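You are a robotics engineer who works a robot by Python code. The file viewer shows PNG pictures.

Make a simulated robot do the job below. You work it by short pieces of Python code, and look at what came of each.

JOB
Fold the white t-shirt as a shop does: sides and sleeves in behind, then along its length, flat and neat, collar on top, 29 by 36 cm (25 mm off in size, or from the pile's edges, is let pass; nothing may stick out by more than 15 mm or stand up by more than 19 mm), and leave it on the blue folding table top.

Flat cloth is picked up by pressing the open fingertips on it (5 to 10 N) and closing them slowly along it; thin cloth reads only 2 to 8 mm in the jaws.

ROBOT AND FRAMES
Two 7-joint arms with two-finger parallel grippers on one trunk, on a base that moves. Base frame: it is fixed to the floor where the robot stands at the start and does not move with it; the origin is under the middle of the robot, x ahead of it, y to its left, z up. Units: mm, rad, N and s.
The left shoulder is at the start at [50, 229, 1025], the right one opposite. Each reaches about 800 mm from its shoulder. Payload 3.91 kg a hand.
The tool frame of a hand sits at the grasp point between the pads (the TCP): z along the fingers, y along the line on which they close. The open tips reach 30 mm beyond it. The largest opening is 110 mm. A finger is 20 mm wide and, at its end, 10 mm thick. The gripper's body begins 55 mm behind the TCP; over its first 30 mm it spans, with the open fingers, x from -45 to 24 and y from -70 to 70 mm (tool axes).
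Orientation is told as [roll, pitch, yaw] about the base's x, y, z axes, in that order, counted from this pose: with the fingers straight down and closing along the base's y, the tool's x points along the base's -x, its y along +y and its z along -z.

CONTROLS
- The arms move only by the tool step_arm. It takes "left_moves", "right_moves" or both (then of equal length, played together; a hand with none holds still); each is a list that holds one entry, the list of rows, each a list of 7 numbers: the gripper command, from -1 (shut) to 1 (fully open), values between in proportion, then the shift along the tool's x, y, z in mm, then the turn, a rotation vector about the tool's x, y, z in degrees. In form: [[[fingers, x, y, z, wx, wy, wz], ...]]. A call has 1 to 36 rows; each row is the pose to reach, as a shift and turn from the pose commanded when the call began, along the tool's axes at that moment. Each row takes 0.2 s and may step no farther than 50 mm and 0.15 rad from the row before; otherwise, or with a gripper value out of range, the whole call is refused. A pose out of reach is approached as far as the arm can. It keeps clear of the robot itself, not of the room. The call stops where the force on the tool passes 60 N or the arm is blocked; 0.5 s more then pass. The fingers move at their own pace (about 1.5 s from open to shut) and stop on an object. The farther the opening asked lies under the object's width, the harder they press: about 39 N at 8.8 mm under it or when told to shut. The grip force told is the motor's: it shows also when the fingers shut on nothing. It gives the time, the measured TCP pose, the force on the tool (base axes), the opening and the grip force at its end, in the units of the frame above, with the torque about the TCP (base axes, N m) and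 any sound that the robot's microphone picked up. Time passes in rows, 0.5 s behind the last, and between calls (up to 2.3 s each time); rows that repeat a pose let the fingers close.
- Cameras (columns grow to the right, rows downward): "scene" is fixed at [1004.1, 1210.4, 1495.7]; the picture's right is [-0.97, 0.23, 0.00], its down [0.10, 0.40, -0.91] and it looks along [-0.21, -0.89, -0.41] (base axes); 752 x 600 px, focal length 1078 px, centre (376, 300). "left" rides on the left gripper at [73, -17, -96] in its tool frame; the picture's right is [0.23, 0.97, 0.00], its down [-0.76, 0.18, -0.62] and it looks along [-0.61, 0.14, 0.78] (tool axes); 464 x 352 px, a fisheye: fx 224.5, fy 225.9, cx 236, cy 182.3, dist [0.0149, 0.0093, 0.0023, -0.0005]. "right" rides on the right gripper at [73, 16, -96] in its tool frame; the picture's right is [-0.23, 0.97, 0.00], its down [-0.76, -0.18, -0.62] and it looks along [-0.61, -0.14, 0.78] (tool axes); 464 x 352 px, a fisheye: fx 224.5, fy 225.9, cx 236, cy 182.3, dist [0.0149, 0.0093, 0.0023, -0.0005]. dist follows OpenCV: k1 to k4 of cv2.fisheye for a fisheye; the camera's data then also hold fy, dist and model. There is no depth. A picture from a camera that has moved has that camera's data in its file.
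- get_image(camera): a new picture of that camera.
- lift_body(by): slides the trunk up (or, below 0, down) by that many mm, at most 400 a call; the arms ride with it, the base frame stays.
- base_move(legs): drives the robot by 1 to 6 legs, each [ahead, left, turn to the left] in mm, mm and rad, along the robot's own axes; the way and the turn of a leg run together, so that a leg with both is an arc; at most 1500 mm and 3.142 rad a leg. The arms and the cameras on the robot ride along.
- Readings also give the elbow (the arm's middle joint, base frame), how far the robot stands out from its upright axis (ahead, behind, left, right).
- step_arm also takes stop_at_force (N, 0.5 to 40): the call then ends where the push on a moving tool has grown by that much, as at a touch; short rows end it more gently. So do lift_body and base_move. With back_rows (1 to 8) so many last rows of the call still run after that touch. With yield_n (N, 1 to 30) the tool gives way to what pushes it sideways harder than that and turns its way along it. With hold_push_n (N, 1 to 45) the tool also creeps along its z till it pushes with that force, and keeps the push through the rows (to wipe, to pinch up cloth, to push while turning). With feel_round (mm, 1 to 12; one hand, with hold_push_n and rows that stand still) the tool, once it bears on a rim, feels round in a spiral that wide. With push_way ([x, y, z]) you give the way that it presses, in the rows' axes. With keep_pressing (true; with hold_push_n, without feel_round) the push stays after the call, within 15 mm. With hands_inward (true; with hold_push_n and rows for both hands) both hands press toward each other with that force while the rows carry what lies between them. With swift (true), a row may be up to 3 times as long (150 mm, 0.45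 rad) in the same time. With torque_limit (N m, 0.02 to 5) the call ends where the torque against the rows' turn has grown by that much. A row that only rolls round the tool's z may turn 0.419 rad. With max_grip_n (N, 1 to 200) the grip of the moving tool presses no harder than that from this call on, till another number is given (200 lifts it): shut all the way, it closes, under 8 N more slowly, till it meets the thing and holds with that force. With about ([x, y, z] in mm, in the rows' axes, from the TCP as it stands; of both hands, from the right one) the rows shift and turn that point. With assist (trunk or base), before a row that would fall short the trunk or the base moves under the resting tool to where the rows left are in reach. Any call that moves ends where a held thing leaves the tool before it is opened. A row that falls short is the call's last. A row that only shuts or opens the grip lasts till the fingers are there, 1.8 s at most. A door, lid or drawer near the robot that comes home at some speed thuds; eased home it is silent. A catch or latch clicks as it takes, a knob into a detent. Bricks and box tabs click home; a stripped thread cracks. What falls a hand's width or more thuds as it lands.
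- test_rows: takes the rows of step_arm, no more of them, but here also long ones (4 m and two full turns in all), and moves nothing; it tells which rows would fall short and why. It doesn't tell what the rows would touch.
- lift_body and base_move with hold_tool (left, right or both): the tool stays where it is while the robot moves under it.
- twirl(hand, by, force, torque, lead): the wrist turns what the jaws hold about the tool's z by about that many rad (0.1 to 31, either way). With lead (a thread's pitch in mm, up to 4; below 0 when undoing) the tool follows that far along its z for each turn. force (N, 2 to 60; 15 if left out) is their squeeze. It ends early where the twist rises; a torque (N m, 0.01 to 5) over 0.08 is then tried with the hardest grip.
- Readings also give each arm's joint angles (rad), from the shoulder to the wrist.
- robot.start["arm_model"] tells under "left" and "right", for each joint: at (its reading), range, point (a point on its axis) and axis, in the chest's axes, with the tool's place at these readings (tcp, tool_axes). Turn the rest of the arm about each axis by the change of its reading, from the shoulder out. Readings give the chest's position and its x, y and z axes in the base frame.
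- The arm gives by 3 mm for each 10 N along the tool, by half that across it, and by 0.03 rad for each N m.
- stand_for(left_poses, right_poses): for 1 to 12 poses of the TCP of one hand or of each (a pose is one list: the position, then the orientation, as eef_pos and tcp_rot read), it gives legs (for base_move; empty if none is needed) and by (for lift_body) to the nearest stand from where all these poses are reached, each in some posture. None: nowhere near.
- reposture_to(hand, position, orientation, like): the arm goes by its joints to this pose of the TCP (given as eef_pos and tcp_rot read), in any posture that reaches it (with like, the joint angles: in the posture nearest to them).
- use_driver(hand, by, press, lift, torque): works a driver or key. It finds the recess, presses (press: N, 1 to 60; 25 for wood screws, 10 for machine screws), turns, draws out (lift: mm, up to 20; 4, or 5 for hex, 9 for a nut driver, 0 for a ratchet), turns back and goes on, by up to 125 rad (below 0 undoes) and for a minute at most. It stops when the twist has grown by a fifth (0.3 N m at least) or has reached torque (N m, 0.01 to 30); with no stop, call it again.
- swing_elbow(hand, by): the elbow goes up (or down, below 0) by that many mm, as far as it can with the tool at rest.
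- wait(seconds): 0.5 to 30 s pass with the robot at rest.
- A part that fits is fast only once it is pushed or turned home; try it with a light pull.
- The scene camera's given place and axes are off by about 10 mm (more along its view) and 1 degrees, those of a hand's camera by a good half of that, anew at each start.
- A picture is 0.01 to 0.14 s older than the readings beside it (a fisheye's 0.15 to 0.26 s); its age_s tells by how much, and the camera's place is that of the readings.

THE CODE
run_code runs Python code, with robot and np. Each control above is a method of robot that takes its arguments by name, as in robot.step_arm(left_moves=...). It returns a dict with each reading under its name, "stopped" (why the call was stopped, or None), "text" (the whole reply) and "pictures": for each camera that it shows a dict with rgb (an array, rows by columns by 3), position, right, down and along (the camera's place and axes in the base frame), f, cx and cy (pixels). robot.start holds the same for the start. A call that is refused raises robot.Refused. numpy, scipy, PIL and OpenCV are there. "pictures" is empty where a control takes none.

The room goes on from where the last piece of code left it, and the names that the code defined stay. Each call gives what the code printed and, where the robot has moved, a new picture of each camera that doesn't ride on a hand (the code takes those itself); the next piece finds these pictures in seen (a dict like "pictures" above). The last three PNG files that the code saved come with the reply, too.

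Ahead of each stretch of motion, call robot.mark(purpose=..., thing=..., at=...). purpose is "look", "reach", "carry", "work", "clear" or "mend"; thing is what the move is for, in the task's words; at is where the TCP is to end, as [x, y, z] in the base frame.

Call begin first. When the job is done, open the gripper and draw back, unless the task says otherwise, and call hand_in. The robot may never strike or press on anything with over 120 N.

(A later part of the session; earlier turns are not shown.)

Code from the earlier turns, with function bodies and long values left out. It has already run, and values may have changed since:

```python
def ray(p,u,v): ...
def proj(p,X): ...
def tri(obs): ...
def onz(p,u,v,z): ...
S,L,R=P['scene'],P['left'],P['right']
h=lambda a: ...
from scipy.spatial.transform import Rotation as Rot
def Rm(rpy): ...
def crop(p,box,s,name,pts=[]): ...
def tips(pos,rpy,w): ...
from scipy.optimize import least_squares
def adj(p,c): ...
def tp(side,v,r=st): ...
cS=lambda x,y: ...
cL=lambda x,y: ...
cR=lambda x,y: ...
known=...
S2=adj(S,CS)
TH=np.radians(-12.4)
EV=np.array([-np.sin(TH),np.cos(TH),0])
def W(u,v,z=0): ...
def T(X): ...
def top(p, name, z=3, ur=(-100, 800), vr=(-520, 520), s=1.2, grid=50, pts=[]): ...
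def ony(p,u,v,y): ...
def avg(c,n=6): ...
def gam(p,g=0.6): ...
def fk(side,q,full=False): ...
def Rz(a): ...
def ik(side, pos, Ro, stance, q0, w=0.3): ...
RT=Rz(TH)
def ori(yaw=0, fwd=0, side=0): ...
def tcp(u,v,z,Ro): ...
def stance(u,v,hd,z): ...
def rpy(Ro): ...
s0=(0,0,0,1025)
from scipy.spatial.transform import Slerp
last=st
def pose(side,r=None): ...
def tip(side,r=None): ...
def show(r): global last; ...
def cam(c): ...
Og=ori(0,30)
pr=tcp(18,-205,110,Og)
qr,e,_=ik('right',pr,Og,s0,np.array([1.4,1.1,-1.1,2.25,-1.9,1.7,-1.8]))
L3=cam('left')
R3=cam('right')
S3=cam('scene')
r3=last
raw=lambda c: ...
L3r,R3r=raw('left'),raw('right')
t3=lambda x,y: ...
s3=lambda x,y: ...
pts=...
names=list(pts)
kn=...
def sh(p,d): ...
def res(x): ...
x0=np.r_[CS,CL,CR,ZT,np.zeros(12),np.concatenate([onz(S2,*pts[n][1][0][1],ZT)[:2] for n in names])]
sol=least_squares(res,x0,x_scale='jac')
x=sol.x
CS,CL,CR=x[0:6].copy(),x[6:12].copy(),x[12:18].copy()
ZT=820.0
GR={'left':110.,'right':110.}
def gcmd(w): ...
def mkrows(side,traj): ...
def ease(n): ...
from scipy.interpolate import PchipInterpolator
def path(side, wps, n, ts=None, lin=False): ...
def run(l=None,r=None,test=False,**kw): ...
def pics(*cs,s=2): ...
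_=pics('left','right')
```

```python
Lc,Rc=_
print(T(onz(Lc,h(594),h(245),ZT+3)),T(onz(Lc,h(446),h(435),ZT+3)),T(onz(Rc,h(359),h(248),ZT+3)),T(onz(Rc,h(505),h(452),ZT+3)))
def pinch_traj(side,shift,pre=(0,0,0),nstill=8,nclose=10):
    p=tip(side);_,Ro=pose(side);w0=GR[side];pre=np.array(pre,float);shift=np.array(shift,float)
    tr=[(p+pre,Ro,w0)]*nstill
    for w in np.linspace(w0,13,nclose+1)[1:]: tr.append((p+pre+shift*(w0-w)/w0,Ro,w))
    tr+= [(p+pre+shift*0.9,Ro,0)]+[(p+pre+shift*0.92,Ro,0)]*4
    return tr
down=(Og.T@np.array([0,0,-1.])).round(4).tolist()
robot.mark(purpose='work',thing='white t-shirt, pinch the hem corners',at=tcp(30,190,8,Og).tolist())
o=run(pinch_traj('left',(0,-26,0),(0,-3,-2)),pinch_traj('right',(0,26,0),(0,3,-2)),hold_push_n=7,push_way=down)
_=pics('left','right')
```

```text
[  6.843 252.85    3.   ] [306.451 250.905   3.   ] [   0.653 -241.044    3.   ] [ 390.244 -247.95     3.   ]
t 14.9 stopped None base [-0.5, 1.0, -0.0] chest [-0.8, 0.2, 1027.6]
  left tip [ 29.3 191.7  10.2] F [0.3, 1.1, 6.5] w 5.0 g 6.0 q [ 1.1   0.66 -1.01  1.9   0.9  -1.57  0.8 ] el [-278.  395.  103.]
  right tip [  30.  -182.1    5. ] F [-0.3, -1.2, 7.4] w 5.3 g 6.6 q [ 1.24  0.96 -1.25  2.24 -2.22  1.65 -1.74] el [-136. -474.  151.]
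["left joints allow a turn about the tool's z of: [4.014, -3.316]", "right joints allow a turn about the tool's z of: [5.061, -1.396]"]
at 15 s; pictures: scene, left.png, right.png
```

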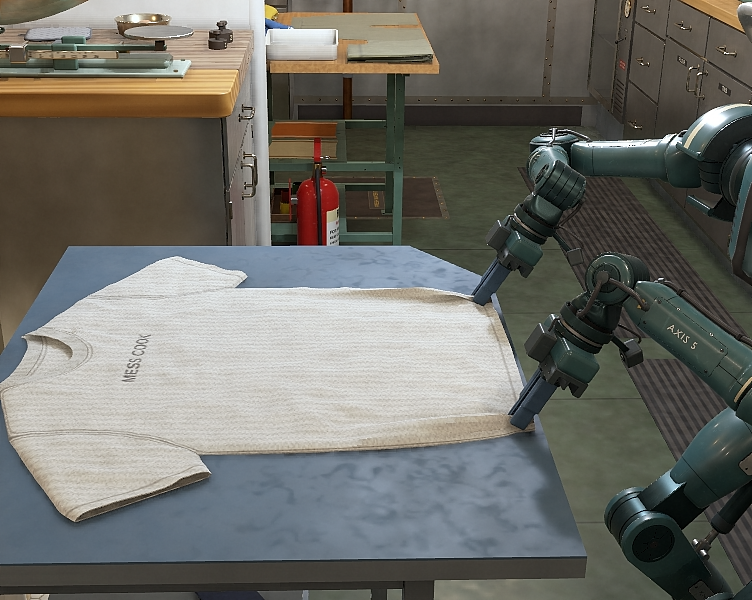

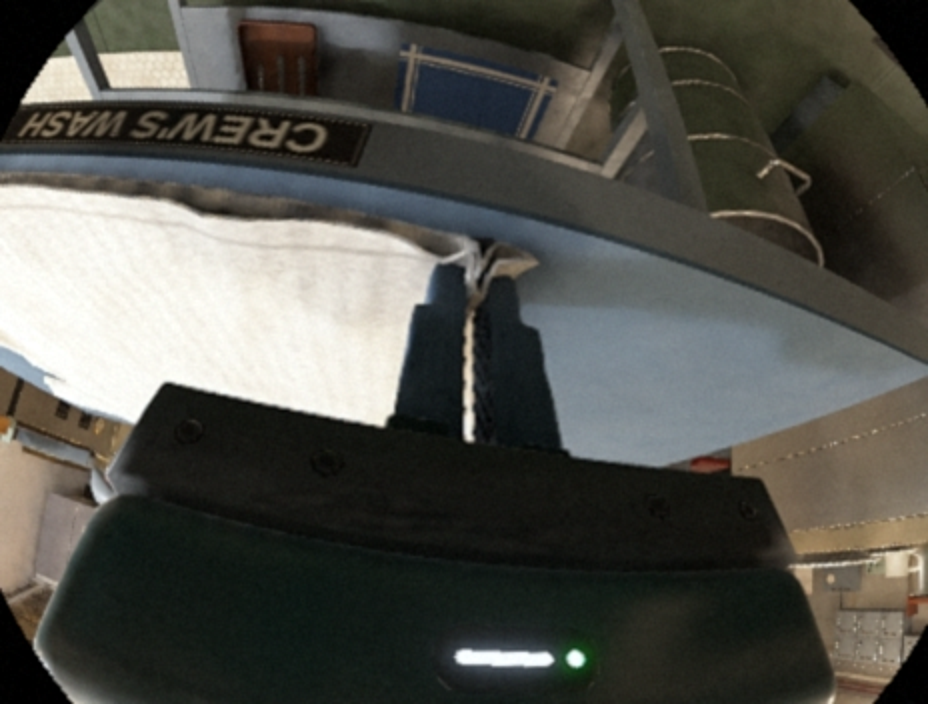

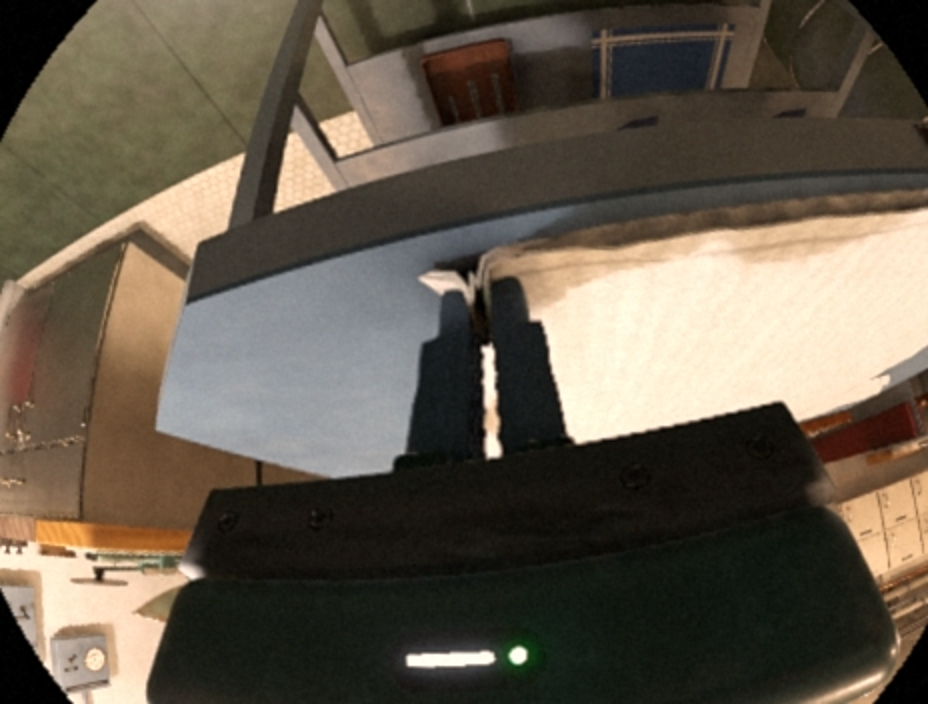

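```python
O45=ori(0,42)
l=path('left',[((45,205,150),ori(0,30),0),((50,235,470),O45,0)],16)
r=path('right',[((45,-169,150),ori(0,30),0),((50,-139,470),O45,0)],16)
o=run(l,r,test=True)
```

```text
every row is in reach
at 15 s; pictures: scene
```

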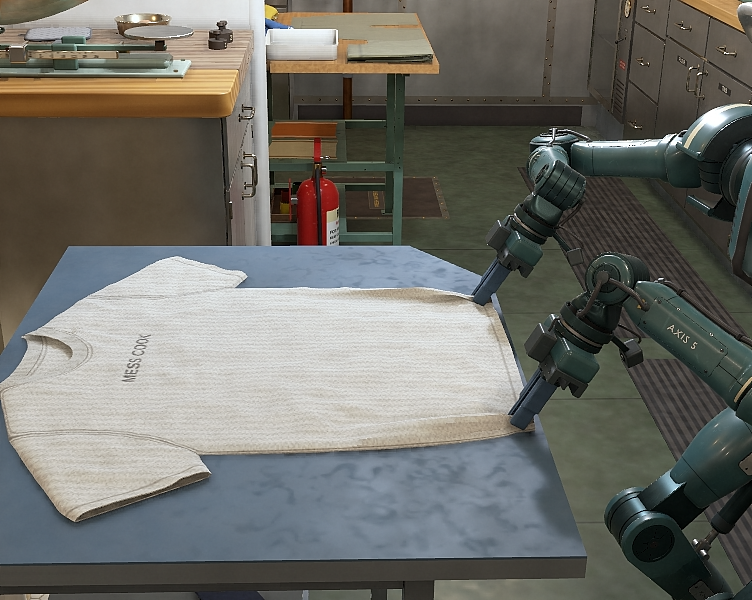

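```python
robot.mark(purpose='carry',thing='white t-shirt, lift it by the hem to turn it over',at=tcp(50,235,720,O45).tolist())
o=run(l,r)
print(o['trunk travel left (down, up)'])
_=pics('left','right')
```

```text
t 18.6 stopped None base [-0.5, 1.0, -0.0] chest [-0.1, 0.1, 1025.1]
  left tip [ 51.9 236.8 465. ] F [-0.7, -0.5, -0.7] w 3.4 g 38.8 q [ 2.19  0.36 -1.03  0.9   1.3  -1.83  0.33] el [-256.  312.  386.]
  right tip [  55.7 -140.   466.1] F [0.3, 0.2, -0.6] w 5.0 g 6.2 q [ 2.53  0.45 -1.57  1.2  -1.51  1.84 -2.23] el [-181. -355.  440.]
["left joints allow a turn about the tool's z of: [3.316, -2.793]", "right joints allow a turn about the tool's z of: [5.236, -0.698]"]
[-245.0, 258.0]
at 19 s; pictures: scene, left.png, right.png
```

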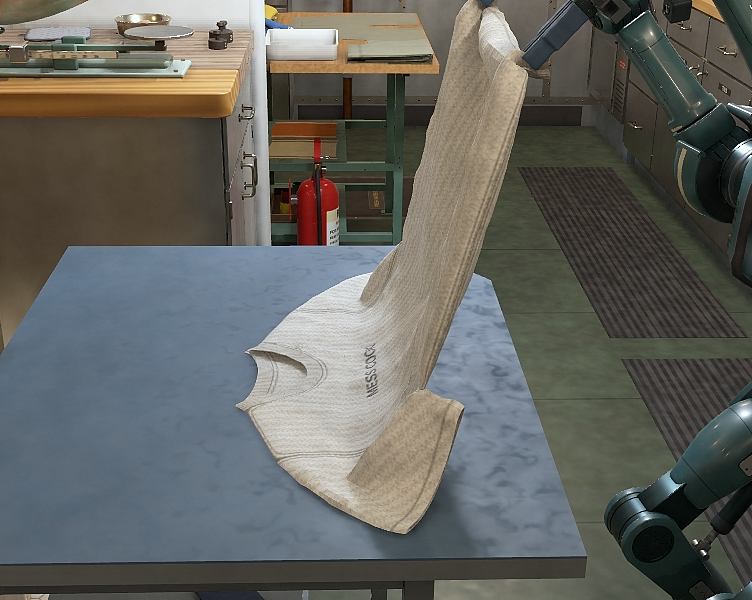

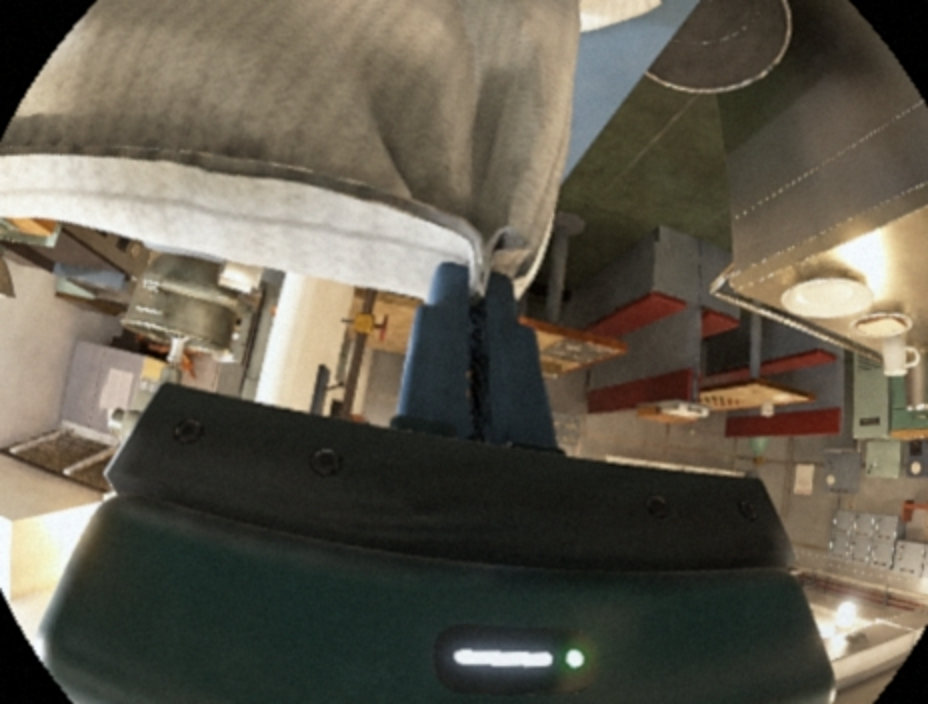

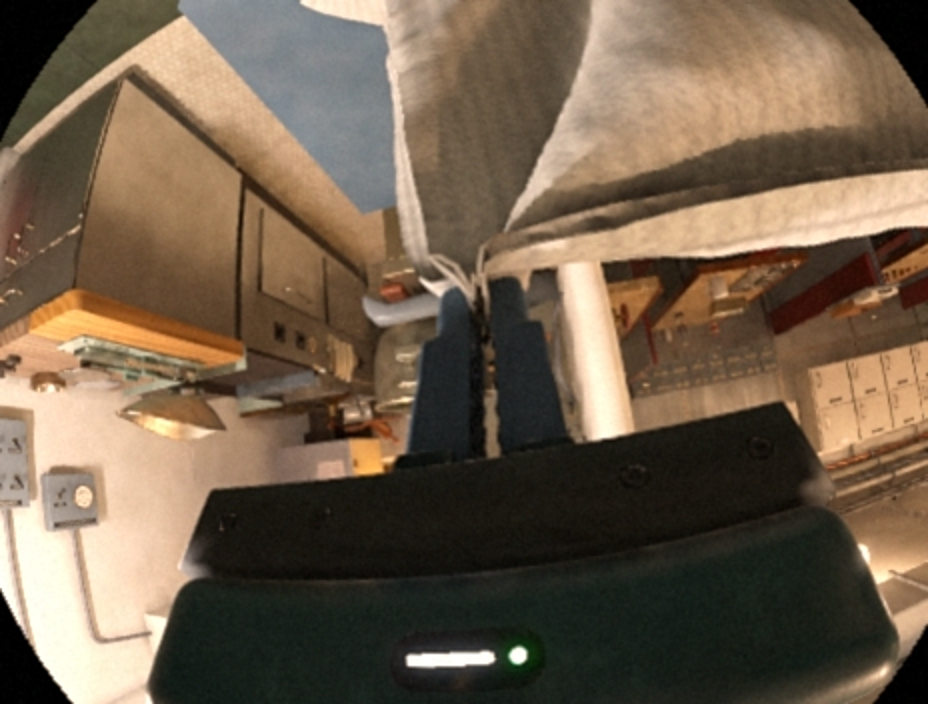

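```python
print(last['time_s'],tip('left'),tip('right'))
robot.mark(purpose='carry',thing='white t-shirt, lift it by the hem to turn it over',at=tcp(50,235,720,O45).tolist())
o=robot.lift_body(by=255);show(o);print(o['stands out'],o['trunk travel left (down, up)'])
_=pics('left','right')
```

```text
18.6 [ 51.932 236.848 465.006] [  55.664 -139.978  466.106]
t 23.0 stopped None base [-0.5, 1.0, -0.0] chest [0.3, -0.1, 1279.3]
  left tip [ 52.  237.1 718.9] F [-0.5, -0.5, -0.8] w 3.4 g 38.7 q [ 2.2   0.36 -1.05  0.89  1.32 -1.83  0.33] el [-258.  313.  642.]
  right tip [  56.3 -139.6  720.3] F [0.0, 0.1, -1.1] w 5.0 g 5.7 q [ 2.53  0.45 -1.58  1.2  -1.5   1.84 -2.24] el [-182. -354.  696.]
[580.0, 300.0, 400.0, 400.0] [-500.0, 3.0]
at 25 s; pictures: scene, left.png, right.png
```

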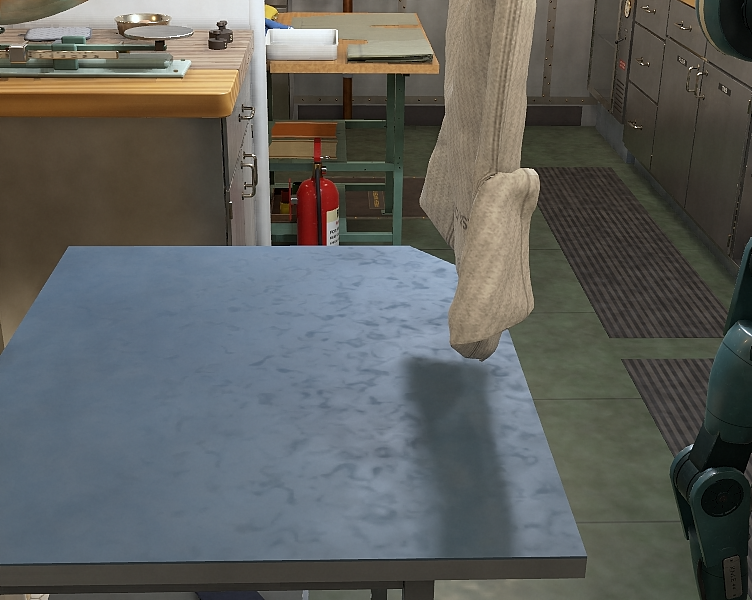

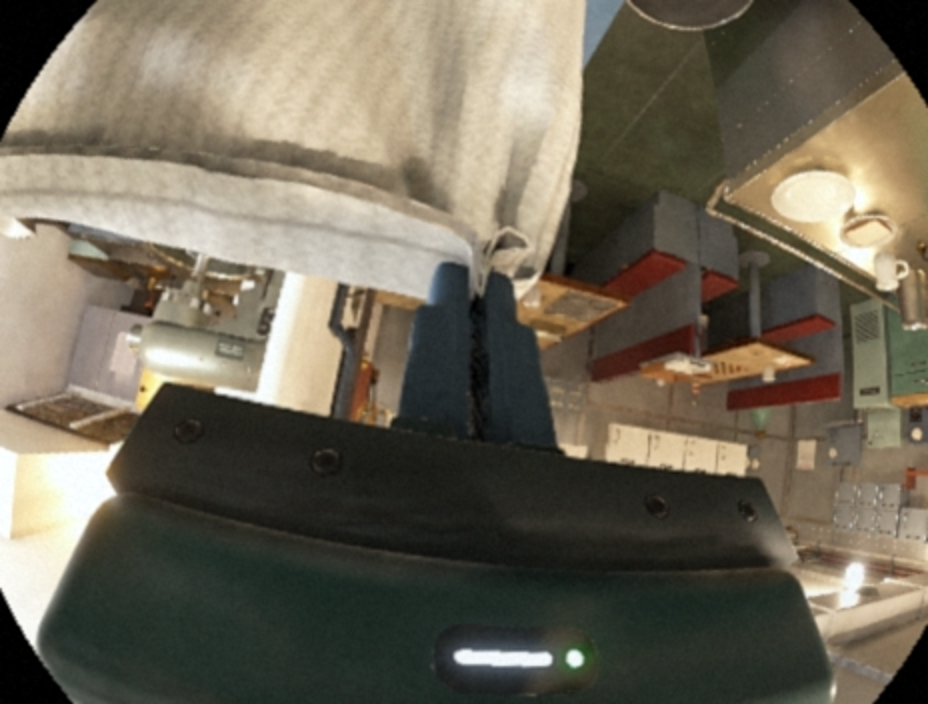

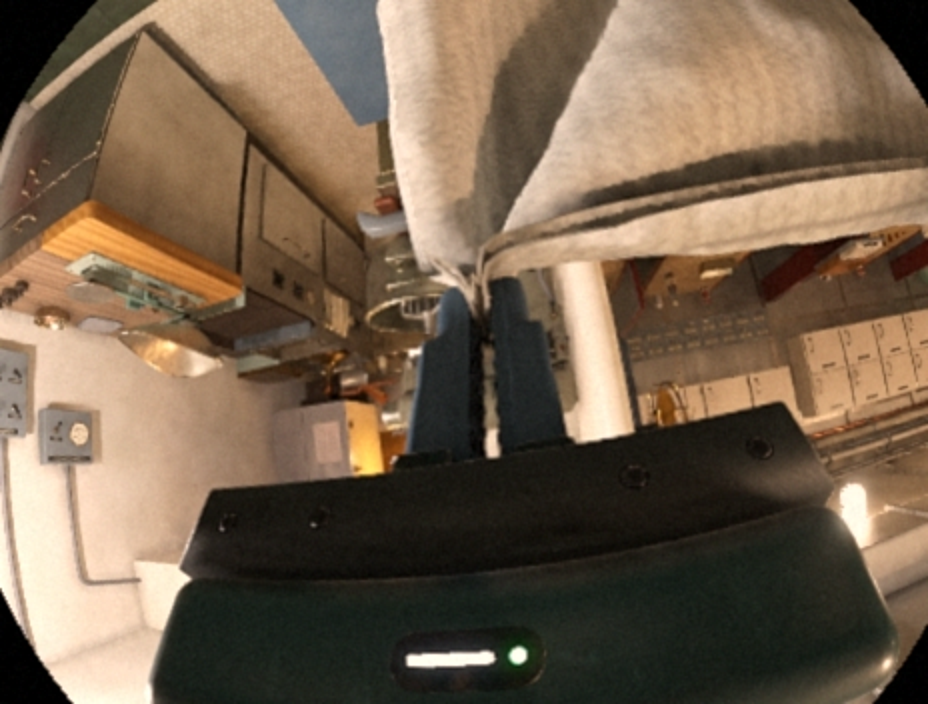

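```python
Lc,Rc=_
for a,b in [((280,330),(575,330)),((330,330),(615,330))]:
    o1,d1=ray(Lc,h(a[0]),h(a[1]));o2,d2=ray(Rc,h(b[0]),h(b[1]))
    t=np.linalg.solve(np.c_[d1[:2],-d2[:2]],(o2-o1)[:2]);print('pillar',T(o1+t[0]*d1).round())
def oriz(zdir,yaw):
    # smallest lean from the upright tool at that yaw to the given finger direction (table axes)
    Ro=ori(yaw);z=RT@(np.array(zdir,float)/np.linalg.norm(zdir));a=np.cross(Ro[:,2],z);s=np.linalg.norm(a)
    return Ro if s<1e-9 else Rot.from_rotvec(a/s*np.arctan2(s,Ro[:,2]@z)).as_matrix()@Ro
def check(seq):
    ql=np.array(last['left_joint angles']);qr=np.array(last['right_joint angles'])
    for s,l,r in seq:
        ql,e1,el=ik('left',tcp(*l),l[3],s,ql);qr,e2,er=ik('right',tcp(*r),r[3],s,qr)
        print(ql.round(2),round(e1,1),T(el).round(),'|',qr.round(2),round(e2,1),T(er).round())
A=stance(-200,400,-30,1279)
uf,un=545,169
check([(A,(uf,370,710,oriz((.8,-.3,-.55),-90)),(un,370,710,oriz((.65,.2,-.7),-90))),
(A,(uf,230,540,oriz((.6,-.25,-.7),-90)),(un,230,540,oriz((.4,.1,-.9),-90))),
(A,(uf,100,400,oriz((.6,-.35,-.7),-90)),(un,100,400,oriz((.2,0,-.9),-90))),
(stance(-200,0,-30,1279),(uf,-50,300,oriz((.5,0,-.85),-90)),(un,-50,300,oriz((.1,0.1,-.9),-90))),
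(stance(-200,-200,-30,1100),(uf,-330,40,oriz((.5,0.2,-.85),-90)),(un,-330,40,oriz((0,0.5,-.85),-90))),
(stance(-200,-350,-30,1100),(uf,-330,40,oriz((.4,0.45,-.8),-90)),(un,-330,40,oriz((0,0.5,-.85),-90))),
])
```

```text
pillar [796. -40. 618.]
pillar [857.  51. 586.]
[ 2.13  0.55 -1.2   0.85  1.07 -1.47 -0.85] 0.0 [228. 585. 612.] | [ 2.61  0.03 -1.4   1.21 -1.04  1.38 -0.64] 0.0 [-133.  108.  729.]
[ 1.89  0.3  -1.25  0.72  1.09 -1.42 -0.67] 0.0 [241. 494. 560.] | [ 2.36  0.32 -1.59  1.61 -1.05  1.4  -0.74] 0.0 [-127.    1.  671.]
[ 1.69 -0.05 -1.28  0.3   1.05 -1.03 -0.66] 0.0 [205. 390. 502.] | [ 2.15  0.51 -1.81  1.72 -1.2   1.38 -0.94] 0.0 [-134.  -59.  608.]
[ 1.55  0.67 -1.43  1.2   1.05 -1.42 -0.51] 0.0 [267. 198. 457.] | [ 1.99 -0.08 -1.77  1.64 -1.2   1.18 -0.46] 0.0 [  -5. -327.  582.]
[ 1.47  0.2  -1.54  0.62  0.95 -1.38 -0.55] 0.0 [ 244. -143.  250.] | [ 1.61  0.31 -1.77  1.65 -1.13  1.02 -0.92] 0.0 [ -49. -640.  286.]
[ 1.48  0.51 -1.63  0.93  0.94 -1.6  -0.59] 0.0 [ 267. -200.  254.] | [ 1.6  -0.06 -1.76  1.56 -1.24  0.92 -0.61] 0.0 [  15. -694.  285.]
at 25 s; pictures: none, as the robot has not moved
```

```python
def leg_to(u,v,hd):
    x,y,a=last['robot x, y, heading'];p=W(u,v);d=Rz(-a)[:2,:2]@(p[:2]-[x,y]);th=TH+np.radians(hd)-a
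    if abs(th)>1e-3:
        V=np.array([[np.sin(th),-(1-np.cos(th))],[1-np.cos(th),np.sin(th)]])/th;d=np.linalg.solve(V,d)
    return [float(d[0]),float(d[1]),float(th)]
def base(): x,y,a=last['robot x, y, heading'];return np.r_[T([x,y,0])[:2],np.degrees(a-TH)].round(1)
leg=leg_to(-215,390,-30);print(leg)
p,_r=pose('left');A=stance(-215,390,-30,1279)
robot.mark(purpose='carry',thing='white t-shirt, to the left end of the table',at=(Rz(A[2])@p+[A[0],A[1],0]).tolist())
o=robot.base_move(legs=[leg]);show(o);print(base(),o['stands out'])
```

```text
[183.57056562686816, 496.5450438604207, -0.7400196028455956]
t 29.8 stopped None base [336.7, 390.3, -0.721] chest [336.6, 389.9, 1279.2]
  left tip [366.2 274.4 719.8] F [-0.7, -0.2, -0.4] w 3.1 g 39.0 q [ 2.2   0.36 -1.05  0.89  1.32 -1.83  0.33] el [183. 535. 642.]
  right tip [120.9 -11.6 721. ] F [0.0, 0.1, -0.9] w 5.0 g 5.8 q [ 2.53  0.45 -1.58  1.19 -1.5   1.84 -2.24] el [-200.  -16.  696.]
[-220.8  390.5  -28.9] [580.0, 300.0, 390.0, 400.0]
at 30 s; pictures: scene
```

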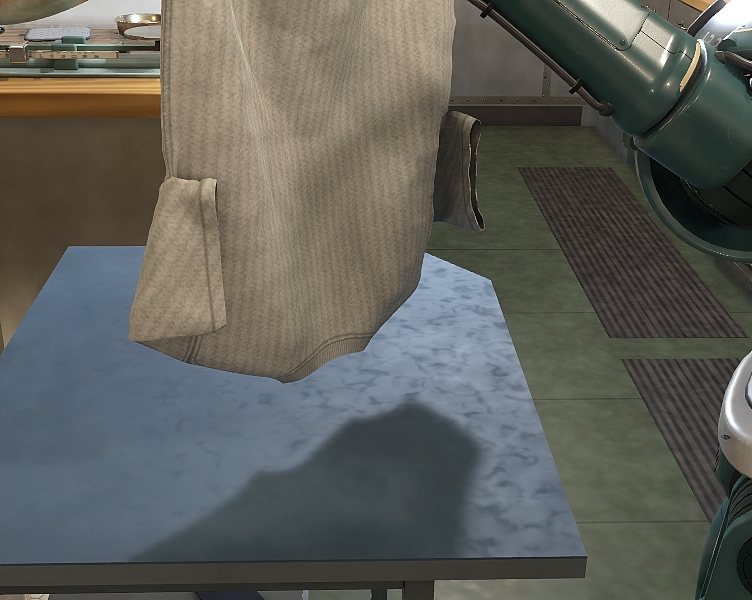

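```python
def pair(cs,angs,zs,half):
    out=[]
    for c,a,z in zip(cs,angs,zs):
        d=np.array([np.cos(np.radians(a)),np.sin(np.radians(a))])*half
        out.append((np.r_[np.array(c)+d,z],np.r_[np.array(c)-d,z]))
    return out
pp=pair([(280,230),(320,315),(355,365)],[33,15,0],[722,718,706],188)
Ol=oriz((.8,-.3,-.55),-90);Or=oriz((.65,.2,-.7),-90)
def mix(a,b,t): return Slerp([0,1],Rot.from_matrix(np.array([a,b])))(t).as_matrix()
l=path('left',[(p[0],mix(pose('left')[1],Ol,t),0) for p,t in zip(pp,[.33,.68,1])],20,ts=[.35,.7,1])
r=path('right',[(p[1],mix(pose('right')[1],Or,t),0) for p,t in zip(pp,[.33,.68,1])],20,ts=[.35,.7,1])
print([round(np.linalg.norm(a[0]-b[0])) for a,b in zip(l,r)])
o=run(l,r,test=True)
if 'every row' in o['text']:
    robot.mark(purpose='carry',thing='white t-shirt, swing it crosswise over the table',at=tcp(*pp[-1][0],Ol).tolist())
    o=run(l,r)
    _=pics('left','right')
```

```text
[377, 376, 376, 376, 376, 376, 376, 376, 376, 376, 376, 376, 376, 376, 376, 376, 376, 376, 376, 376]
every row is in reach
t 35.8 stopped None base [336.9, 390.4, -0.721] chest [337.0, 390.1, 1279.5]
  left tip [543.2 365.2 705.5] F [-1.5, 0.1, -0.5] w 3.1 g 39.2 q [ 2.13  0.49 -1.2   0.72  1.08 -1.41 -0.92] el [203. 566. 615.]
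  right tip [168.3 365.7 704.7] F [0.6, -0.4, -0.8] w 5.0 g 5.6 q [ 2.56 -0.01 -1.37  1.16 -1.11  1.4  -0.64] el [-131.  105.  721.]
["left joints allow a turn about the tool's z of: [2.094, -4.014]", "right joints allow a turn about the tool's z of: [3.84, -2.443]"]
at 37 s; pictures: scene, left.png, right.png
```

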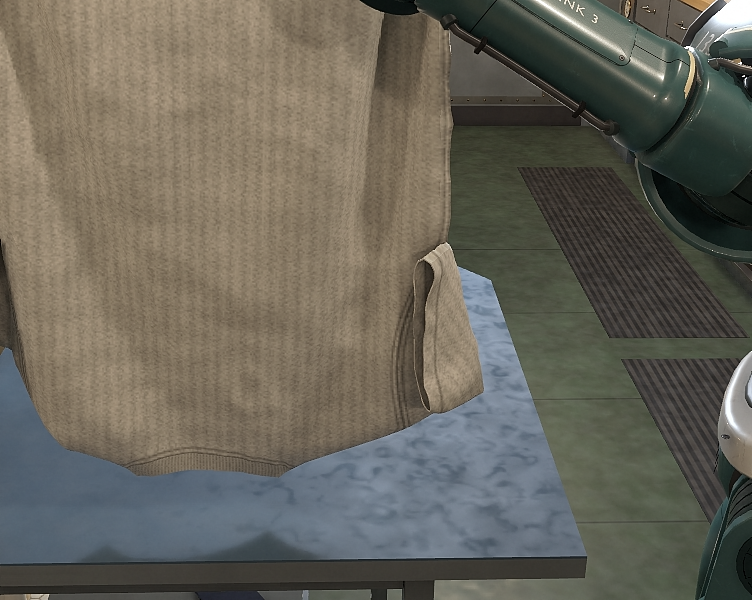

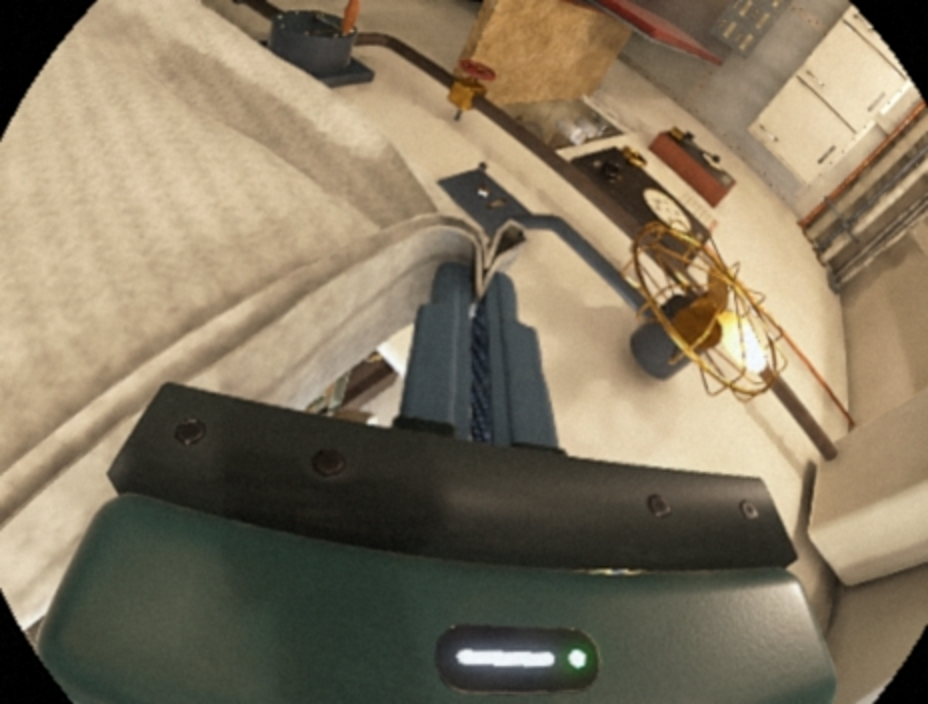

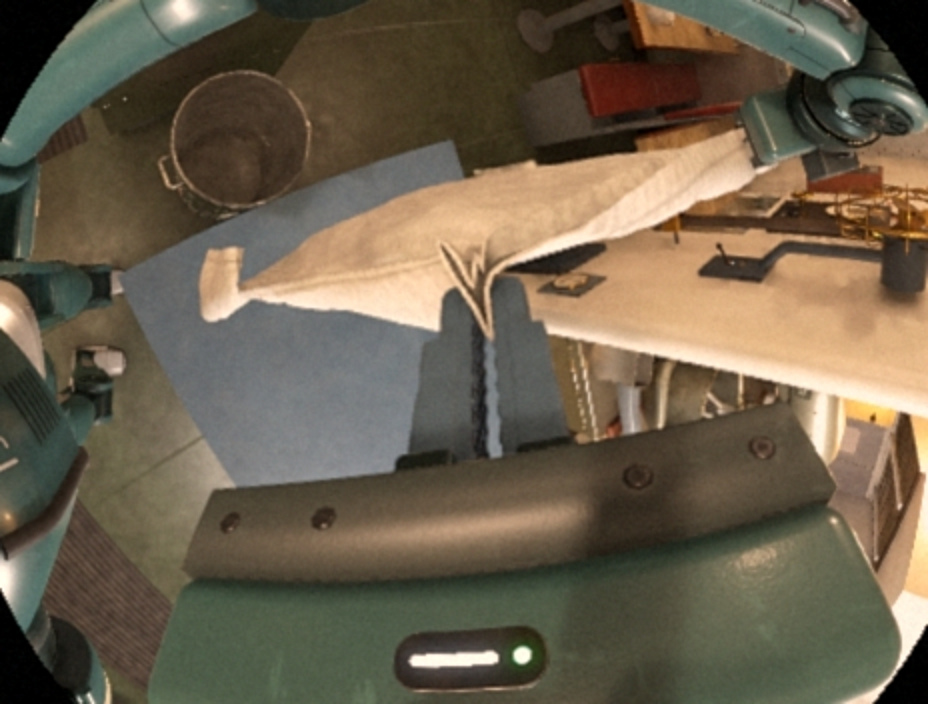

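```python
Lc,Rc=_
X,e=tri([(Lc,h(668),h(345)),(Rc,h(903),h(268))]);print('lamp base',T(X).round(),e)
X,e=tri([(Lc,h(715),h(320)),(Rc,h(900),h(205))]);print('lamp cage',T(X).round(),e)
X,e=tri([(Lc,h(483),h(166)),(Rc,h(719),h(246))]);print('lever',T(X).round(),e)
for uv in [(450,141),(122,272),(234,486)]: print(T(onz(Rc,h(uv[0]),h(uv[1]),ZT)).round())
Sc=cam('scene')
def onv(p,a,b,v):
    o,d=ray(p,a,b);return T(o+d*(v-T(o)[1])/(d@EV))
print('collar',onv(Sc,138,475,365).round(),onv(Sc,280,475,365).round())
crop(cam('right'),(80,50,400,200),4,'a.png')
```

```text
lamp base [1022.   91.  835.] [(np.float64(-3.9), np.float64(-1.0)), (np.float64(2.7), np.float64(-1.5))]
lamp cage [895. 239. 825.] [(np.float64(-5.5), np.float64(-0.8)), (np.float64(2.9), np.float64(-2.4))]
lever [1056.   83.  416.] [(np.float64(-2.0), np.float64(-1.9)), (np.float64(1.9), np.float64(0.4))]
[704. 453.   0.]
[  2. 464.   0.]
[-16.  27.   0.]
collar [459. 365.  53.] [309. 365.  50.]
at 38 s; pictures: a.png
```

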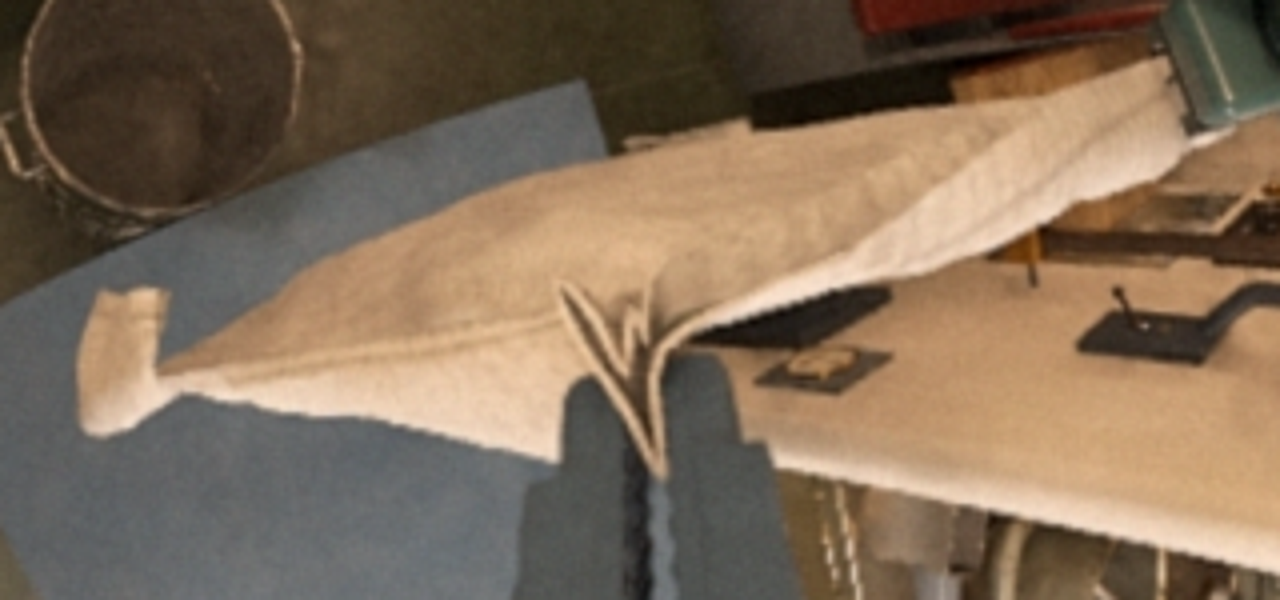

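```python
uf,un=536,160
wl=[((541,385,660),oriz((.78,-.27,-.56),-90),0),((uf,345,605),oriz((.68,-.25,-.66),-90),0),((uf,250,520),oriz((.62,-.27,-.7),-90),0),((uf,125,410),oriz((.62,-.36,-.68),-90),0)]
wr=[((165,385,660),oriz((.6,.22,-.75),-90),0),((un,345,605),oriz((.5,.18,-.8),-90),0),((un,250,520),oriz((.35,.1,-.9),-90),0),((un,125,410),oriz((.2,0.05,-.9),-90),0)]
ts=[.17,.37,.65,1]
l=path('left',wl,18,ts);r=path('right',wr,18,ts)
o=run(l,r,test=True)
if 'every row' in o['text']:
    robot.mark(purpose='carry',thing='white t-shirt, lay it face down',at=tcp(*wl[-1][0],wl[-1][1]).tolist())
    o=run(l,r)
    _=pics('left','right')
```

```text
every row is in reach
t 42.6 stopped None base [336.9, 390.4, -0.721] chest [337.1, 390.6, 1280.0]
  left tip [536.9 127.3 409.7] F [-1.1, 0.2, -0.2] w 3.1 g 38.9 q [ 1.67  0.11 -1.29  0.56  1.03 -1.07 -0.57] el [212. 432. 495.]
  right tip [159.5 126.2 409.7] F [0.7, 0.3, -0.3] w 5.0 g 5.2 q [ 2.08  0.48 -1.69  1.7  -1.21  1.42 -0.86] el [-130.  -65.  596.]
["left joints allow a turn about the tool's z of: [2.443, -3.665]", "right joints allow a turn about the tool's z of: [4.363, -2.094]"]
at 44 s; pictures: scene, left.png, right.png
```

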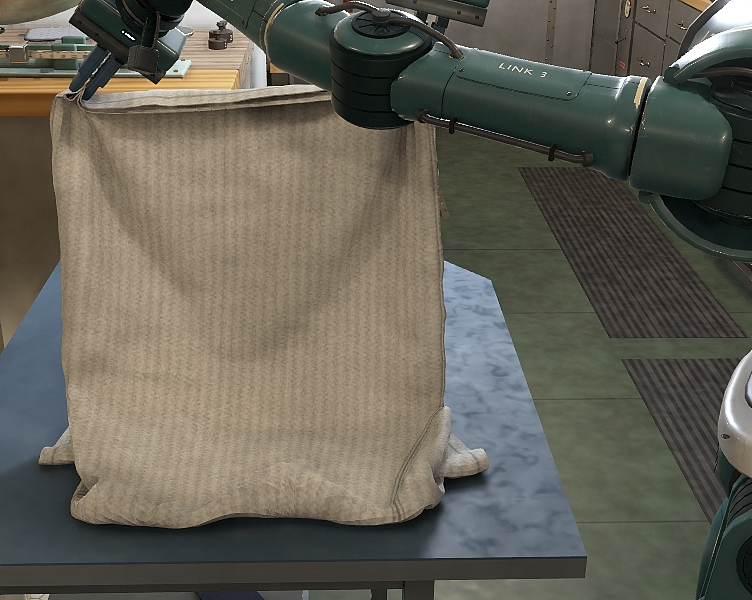

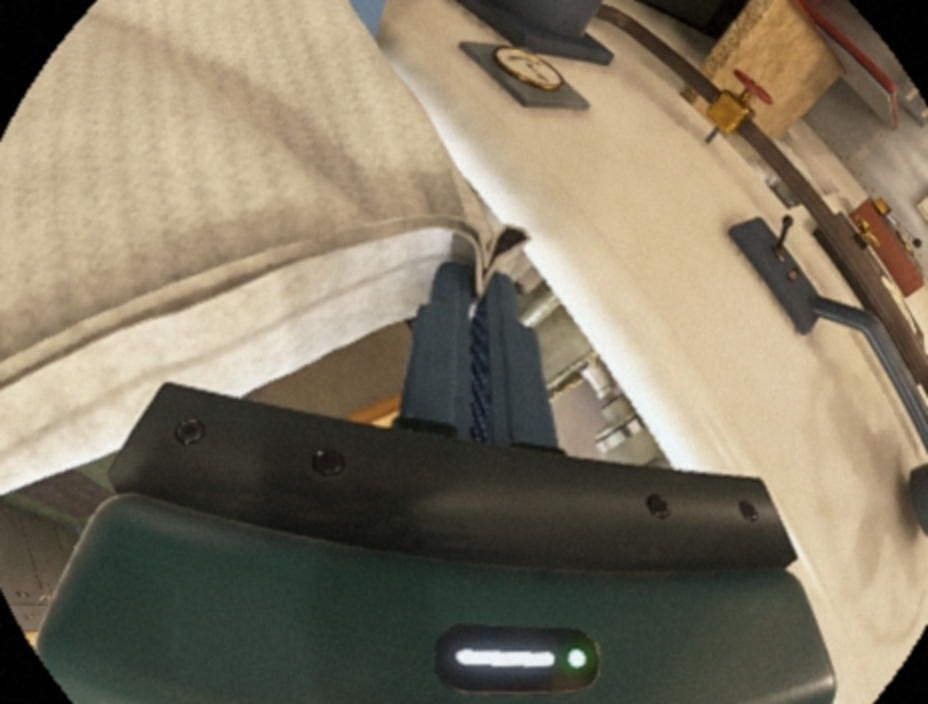

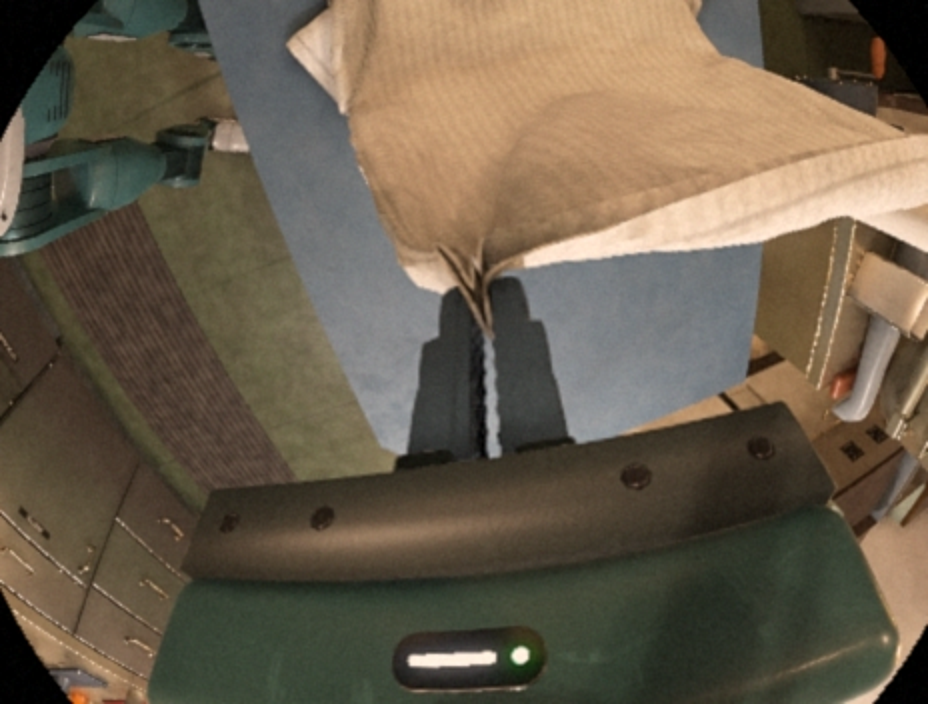

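```python
top(cam('scene'),'a.png',ur=(-50,750),vr=(-100,520))
wl=[((uf,300,580),oriz((.7,-.25,-.64),-90),0),((uf,440,672),oriz((.8,-.2,-.56),-90),0),((uf,495,660),oriz((.78,-.1,-.6),-90),0),((uf,505,620),oriz((.75,-.08,-.64),-90),0)]
wr=[((un,300,580),oriz((.45,.15,-.85),-90),0),((un,440,672),oriz((.62,.32,-.7),-90),0),((un,495,660),oriz((.62,.38,-.68),-90),0),((un,505,620),oriz((.58,.38,-.7),-90),0)]
ts=[.42,.75,.9,1]
l=path('left',wl,20,ts);r=path('right',wr,20,ts)
o=run(l,r,test=True)
if 'every row' in o['text']:
    robot.mark(purpose='mend',thing='white t-shirt, free the tucked collar end',at=tcp(*wl[-1][0],wl[-1][1]).tolist())
    o=run(l,r)
    _=pics('left','right')
```

```text
every row is in reach
t 49.5 stopped None base [336.9, 390.4, -0.721] chest [337.1, 390.2, 1279.6]
  left tip [535.3 504.4 619.8] F [-1.0, 0.0, -0.4] w 3.1 g 39.4 q [ 2.07  0.89 -1.32  1.17  1.09 -1.56 -0.92] el [203. 679. 565.]
  right tip [160.3 505.2 619.2] F [0.8, -0.2, -0.7] w 5.0 g 5.6 q [ 2.52 -0.21 -1.38  1.27 -1.11  1.1  -0.34] el [-97. 157. 705.]
["left joints allow a turn about the tool's z of: [2.094, -4.887]", "right joints allow a turn about the tool's z of: [1.047, -2.618]"]
at 51 s; pictures: scene, a.png, left.png, right.png
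```

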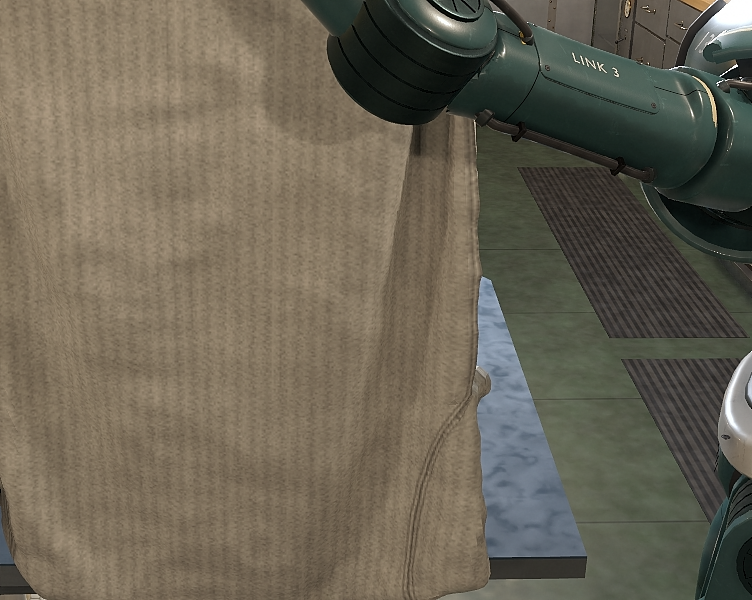

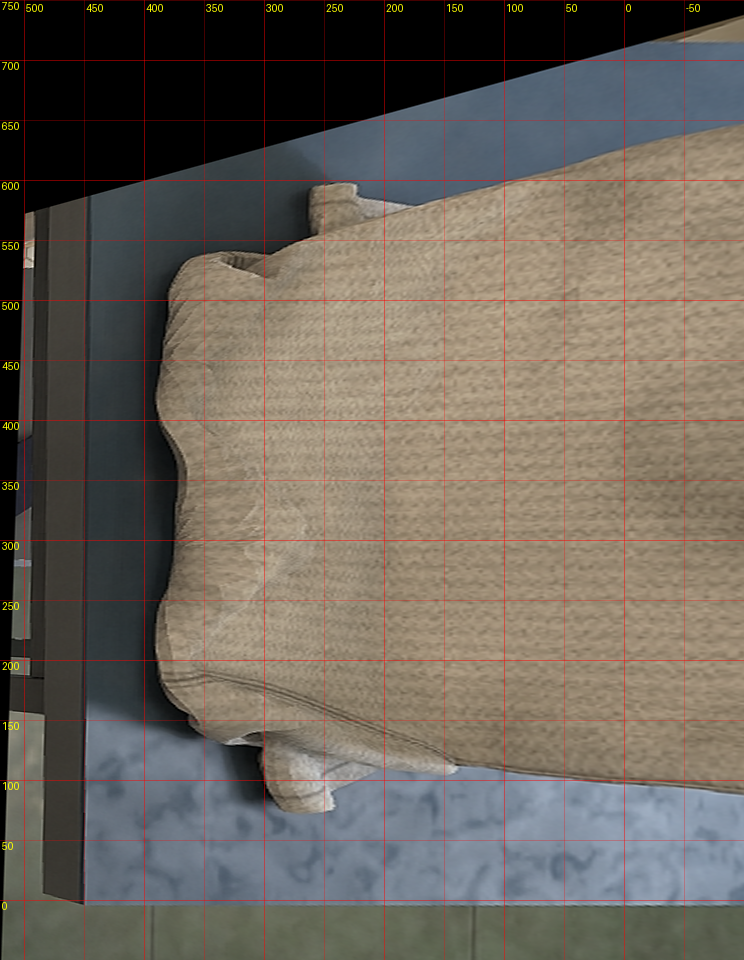

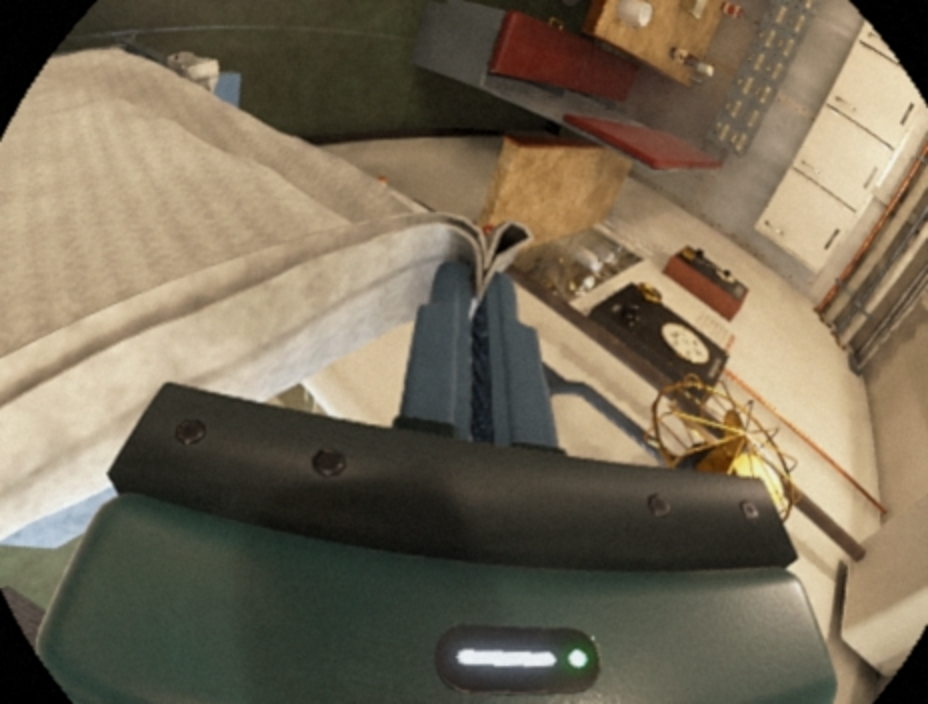

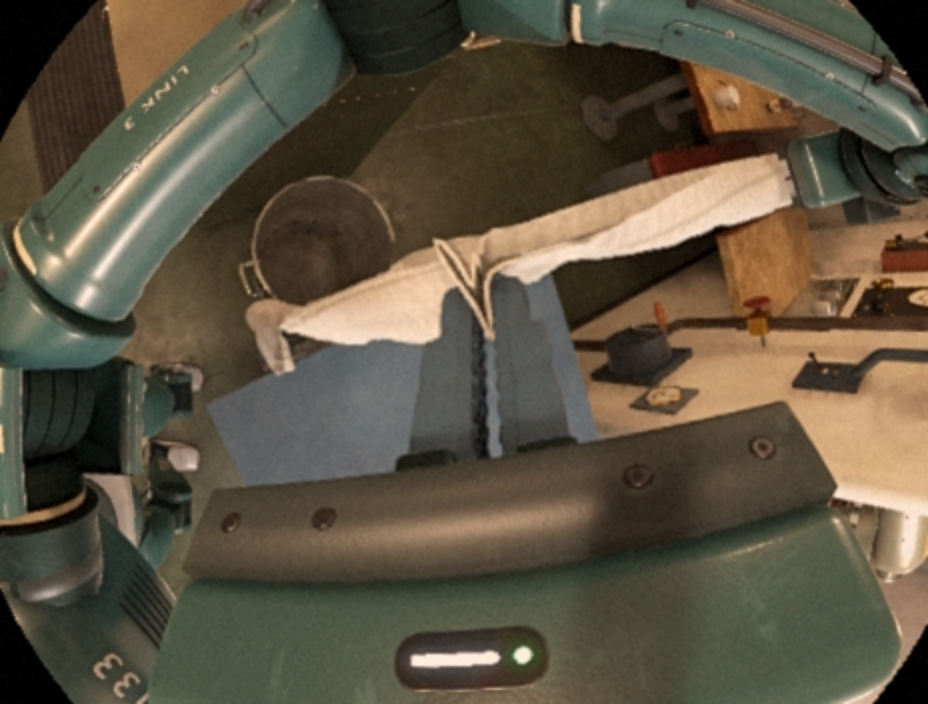

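```python
wl=[((uf,400,612),oriz((.72,-.18,-.66),-90),0),((uf,275,560),oriz((.66,-.27,-.68),-90),0),((uf,115,440),oriz((.65,-.38,-.64),-90),0)]
wr=[((un,400,612),oriz((.52,.25,-.8),-90),0),((un,275,560),oriz((.4,.12,-.9),-90),0),((un,115,440),oriz((.2,0.05,-.9),-90),0)]
ts=[.25,.56,1]
l=path('left',wl,18,ts);r=path('right',wr,18,ts)
o=run(l,r,test=True)
if 'every row' in o['text']:
    robot.mark(purpose='carry',thing='white t-shirt, lay it face down',at=tcp(*wl[-1][0],wl[-1][1]).tolist())
    o=run(l,r)
    _=pics('right');crop(cam('scene'),(0,330,600,600),2,'a.png')
```

```text
every row is in reach
t 57.4 stopped None base [336.9, 390.4, -0.721] chest [337.0, 390.0, 1279.4]
  left tip [535.6 114.5 440.2] F [-0.9, 0.1, -0.3] w 3.1 g 39.3 q [ 1.71  0.07 -1.29  0.51  1.02 -1.04 -0.59] el [203. 421. 508.]
  right tip [160.8 114.4 442. ] F [-0.1, 0.4, -0.2] w 5.0 g 5.1 q [ 2.13  0.48 -1.68  1.61 -1.15  1.49 -0.94] el [-135.  -60.  609.]
["left joints allow a turn about the tool's z of: [2.443, -3.665]", "right joints allow a turn about the tool's z of: [4.363, -2.094]"]
at 58 s; pictures: scene, right.png, a.png
```

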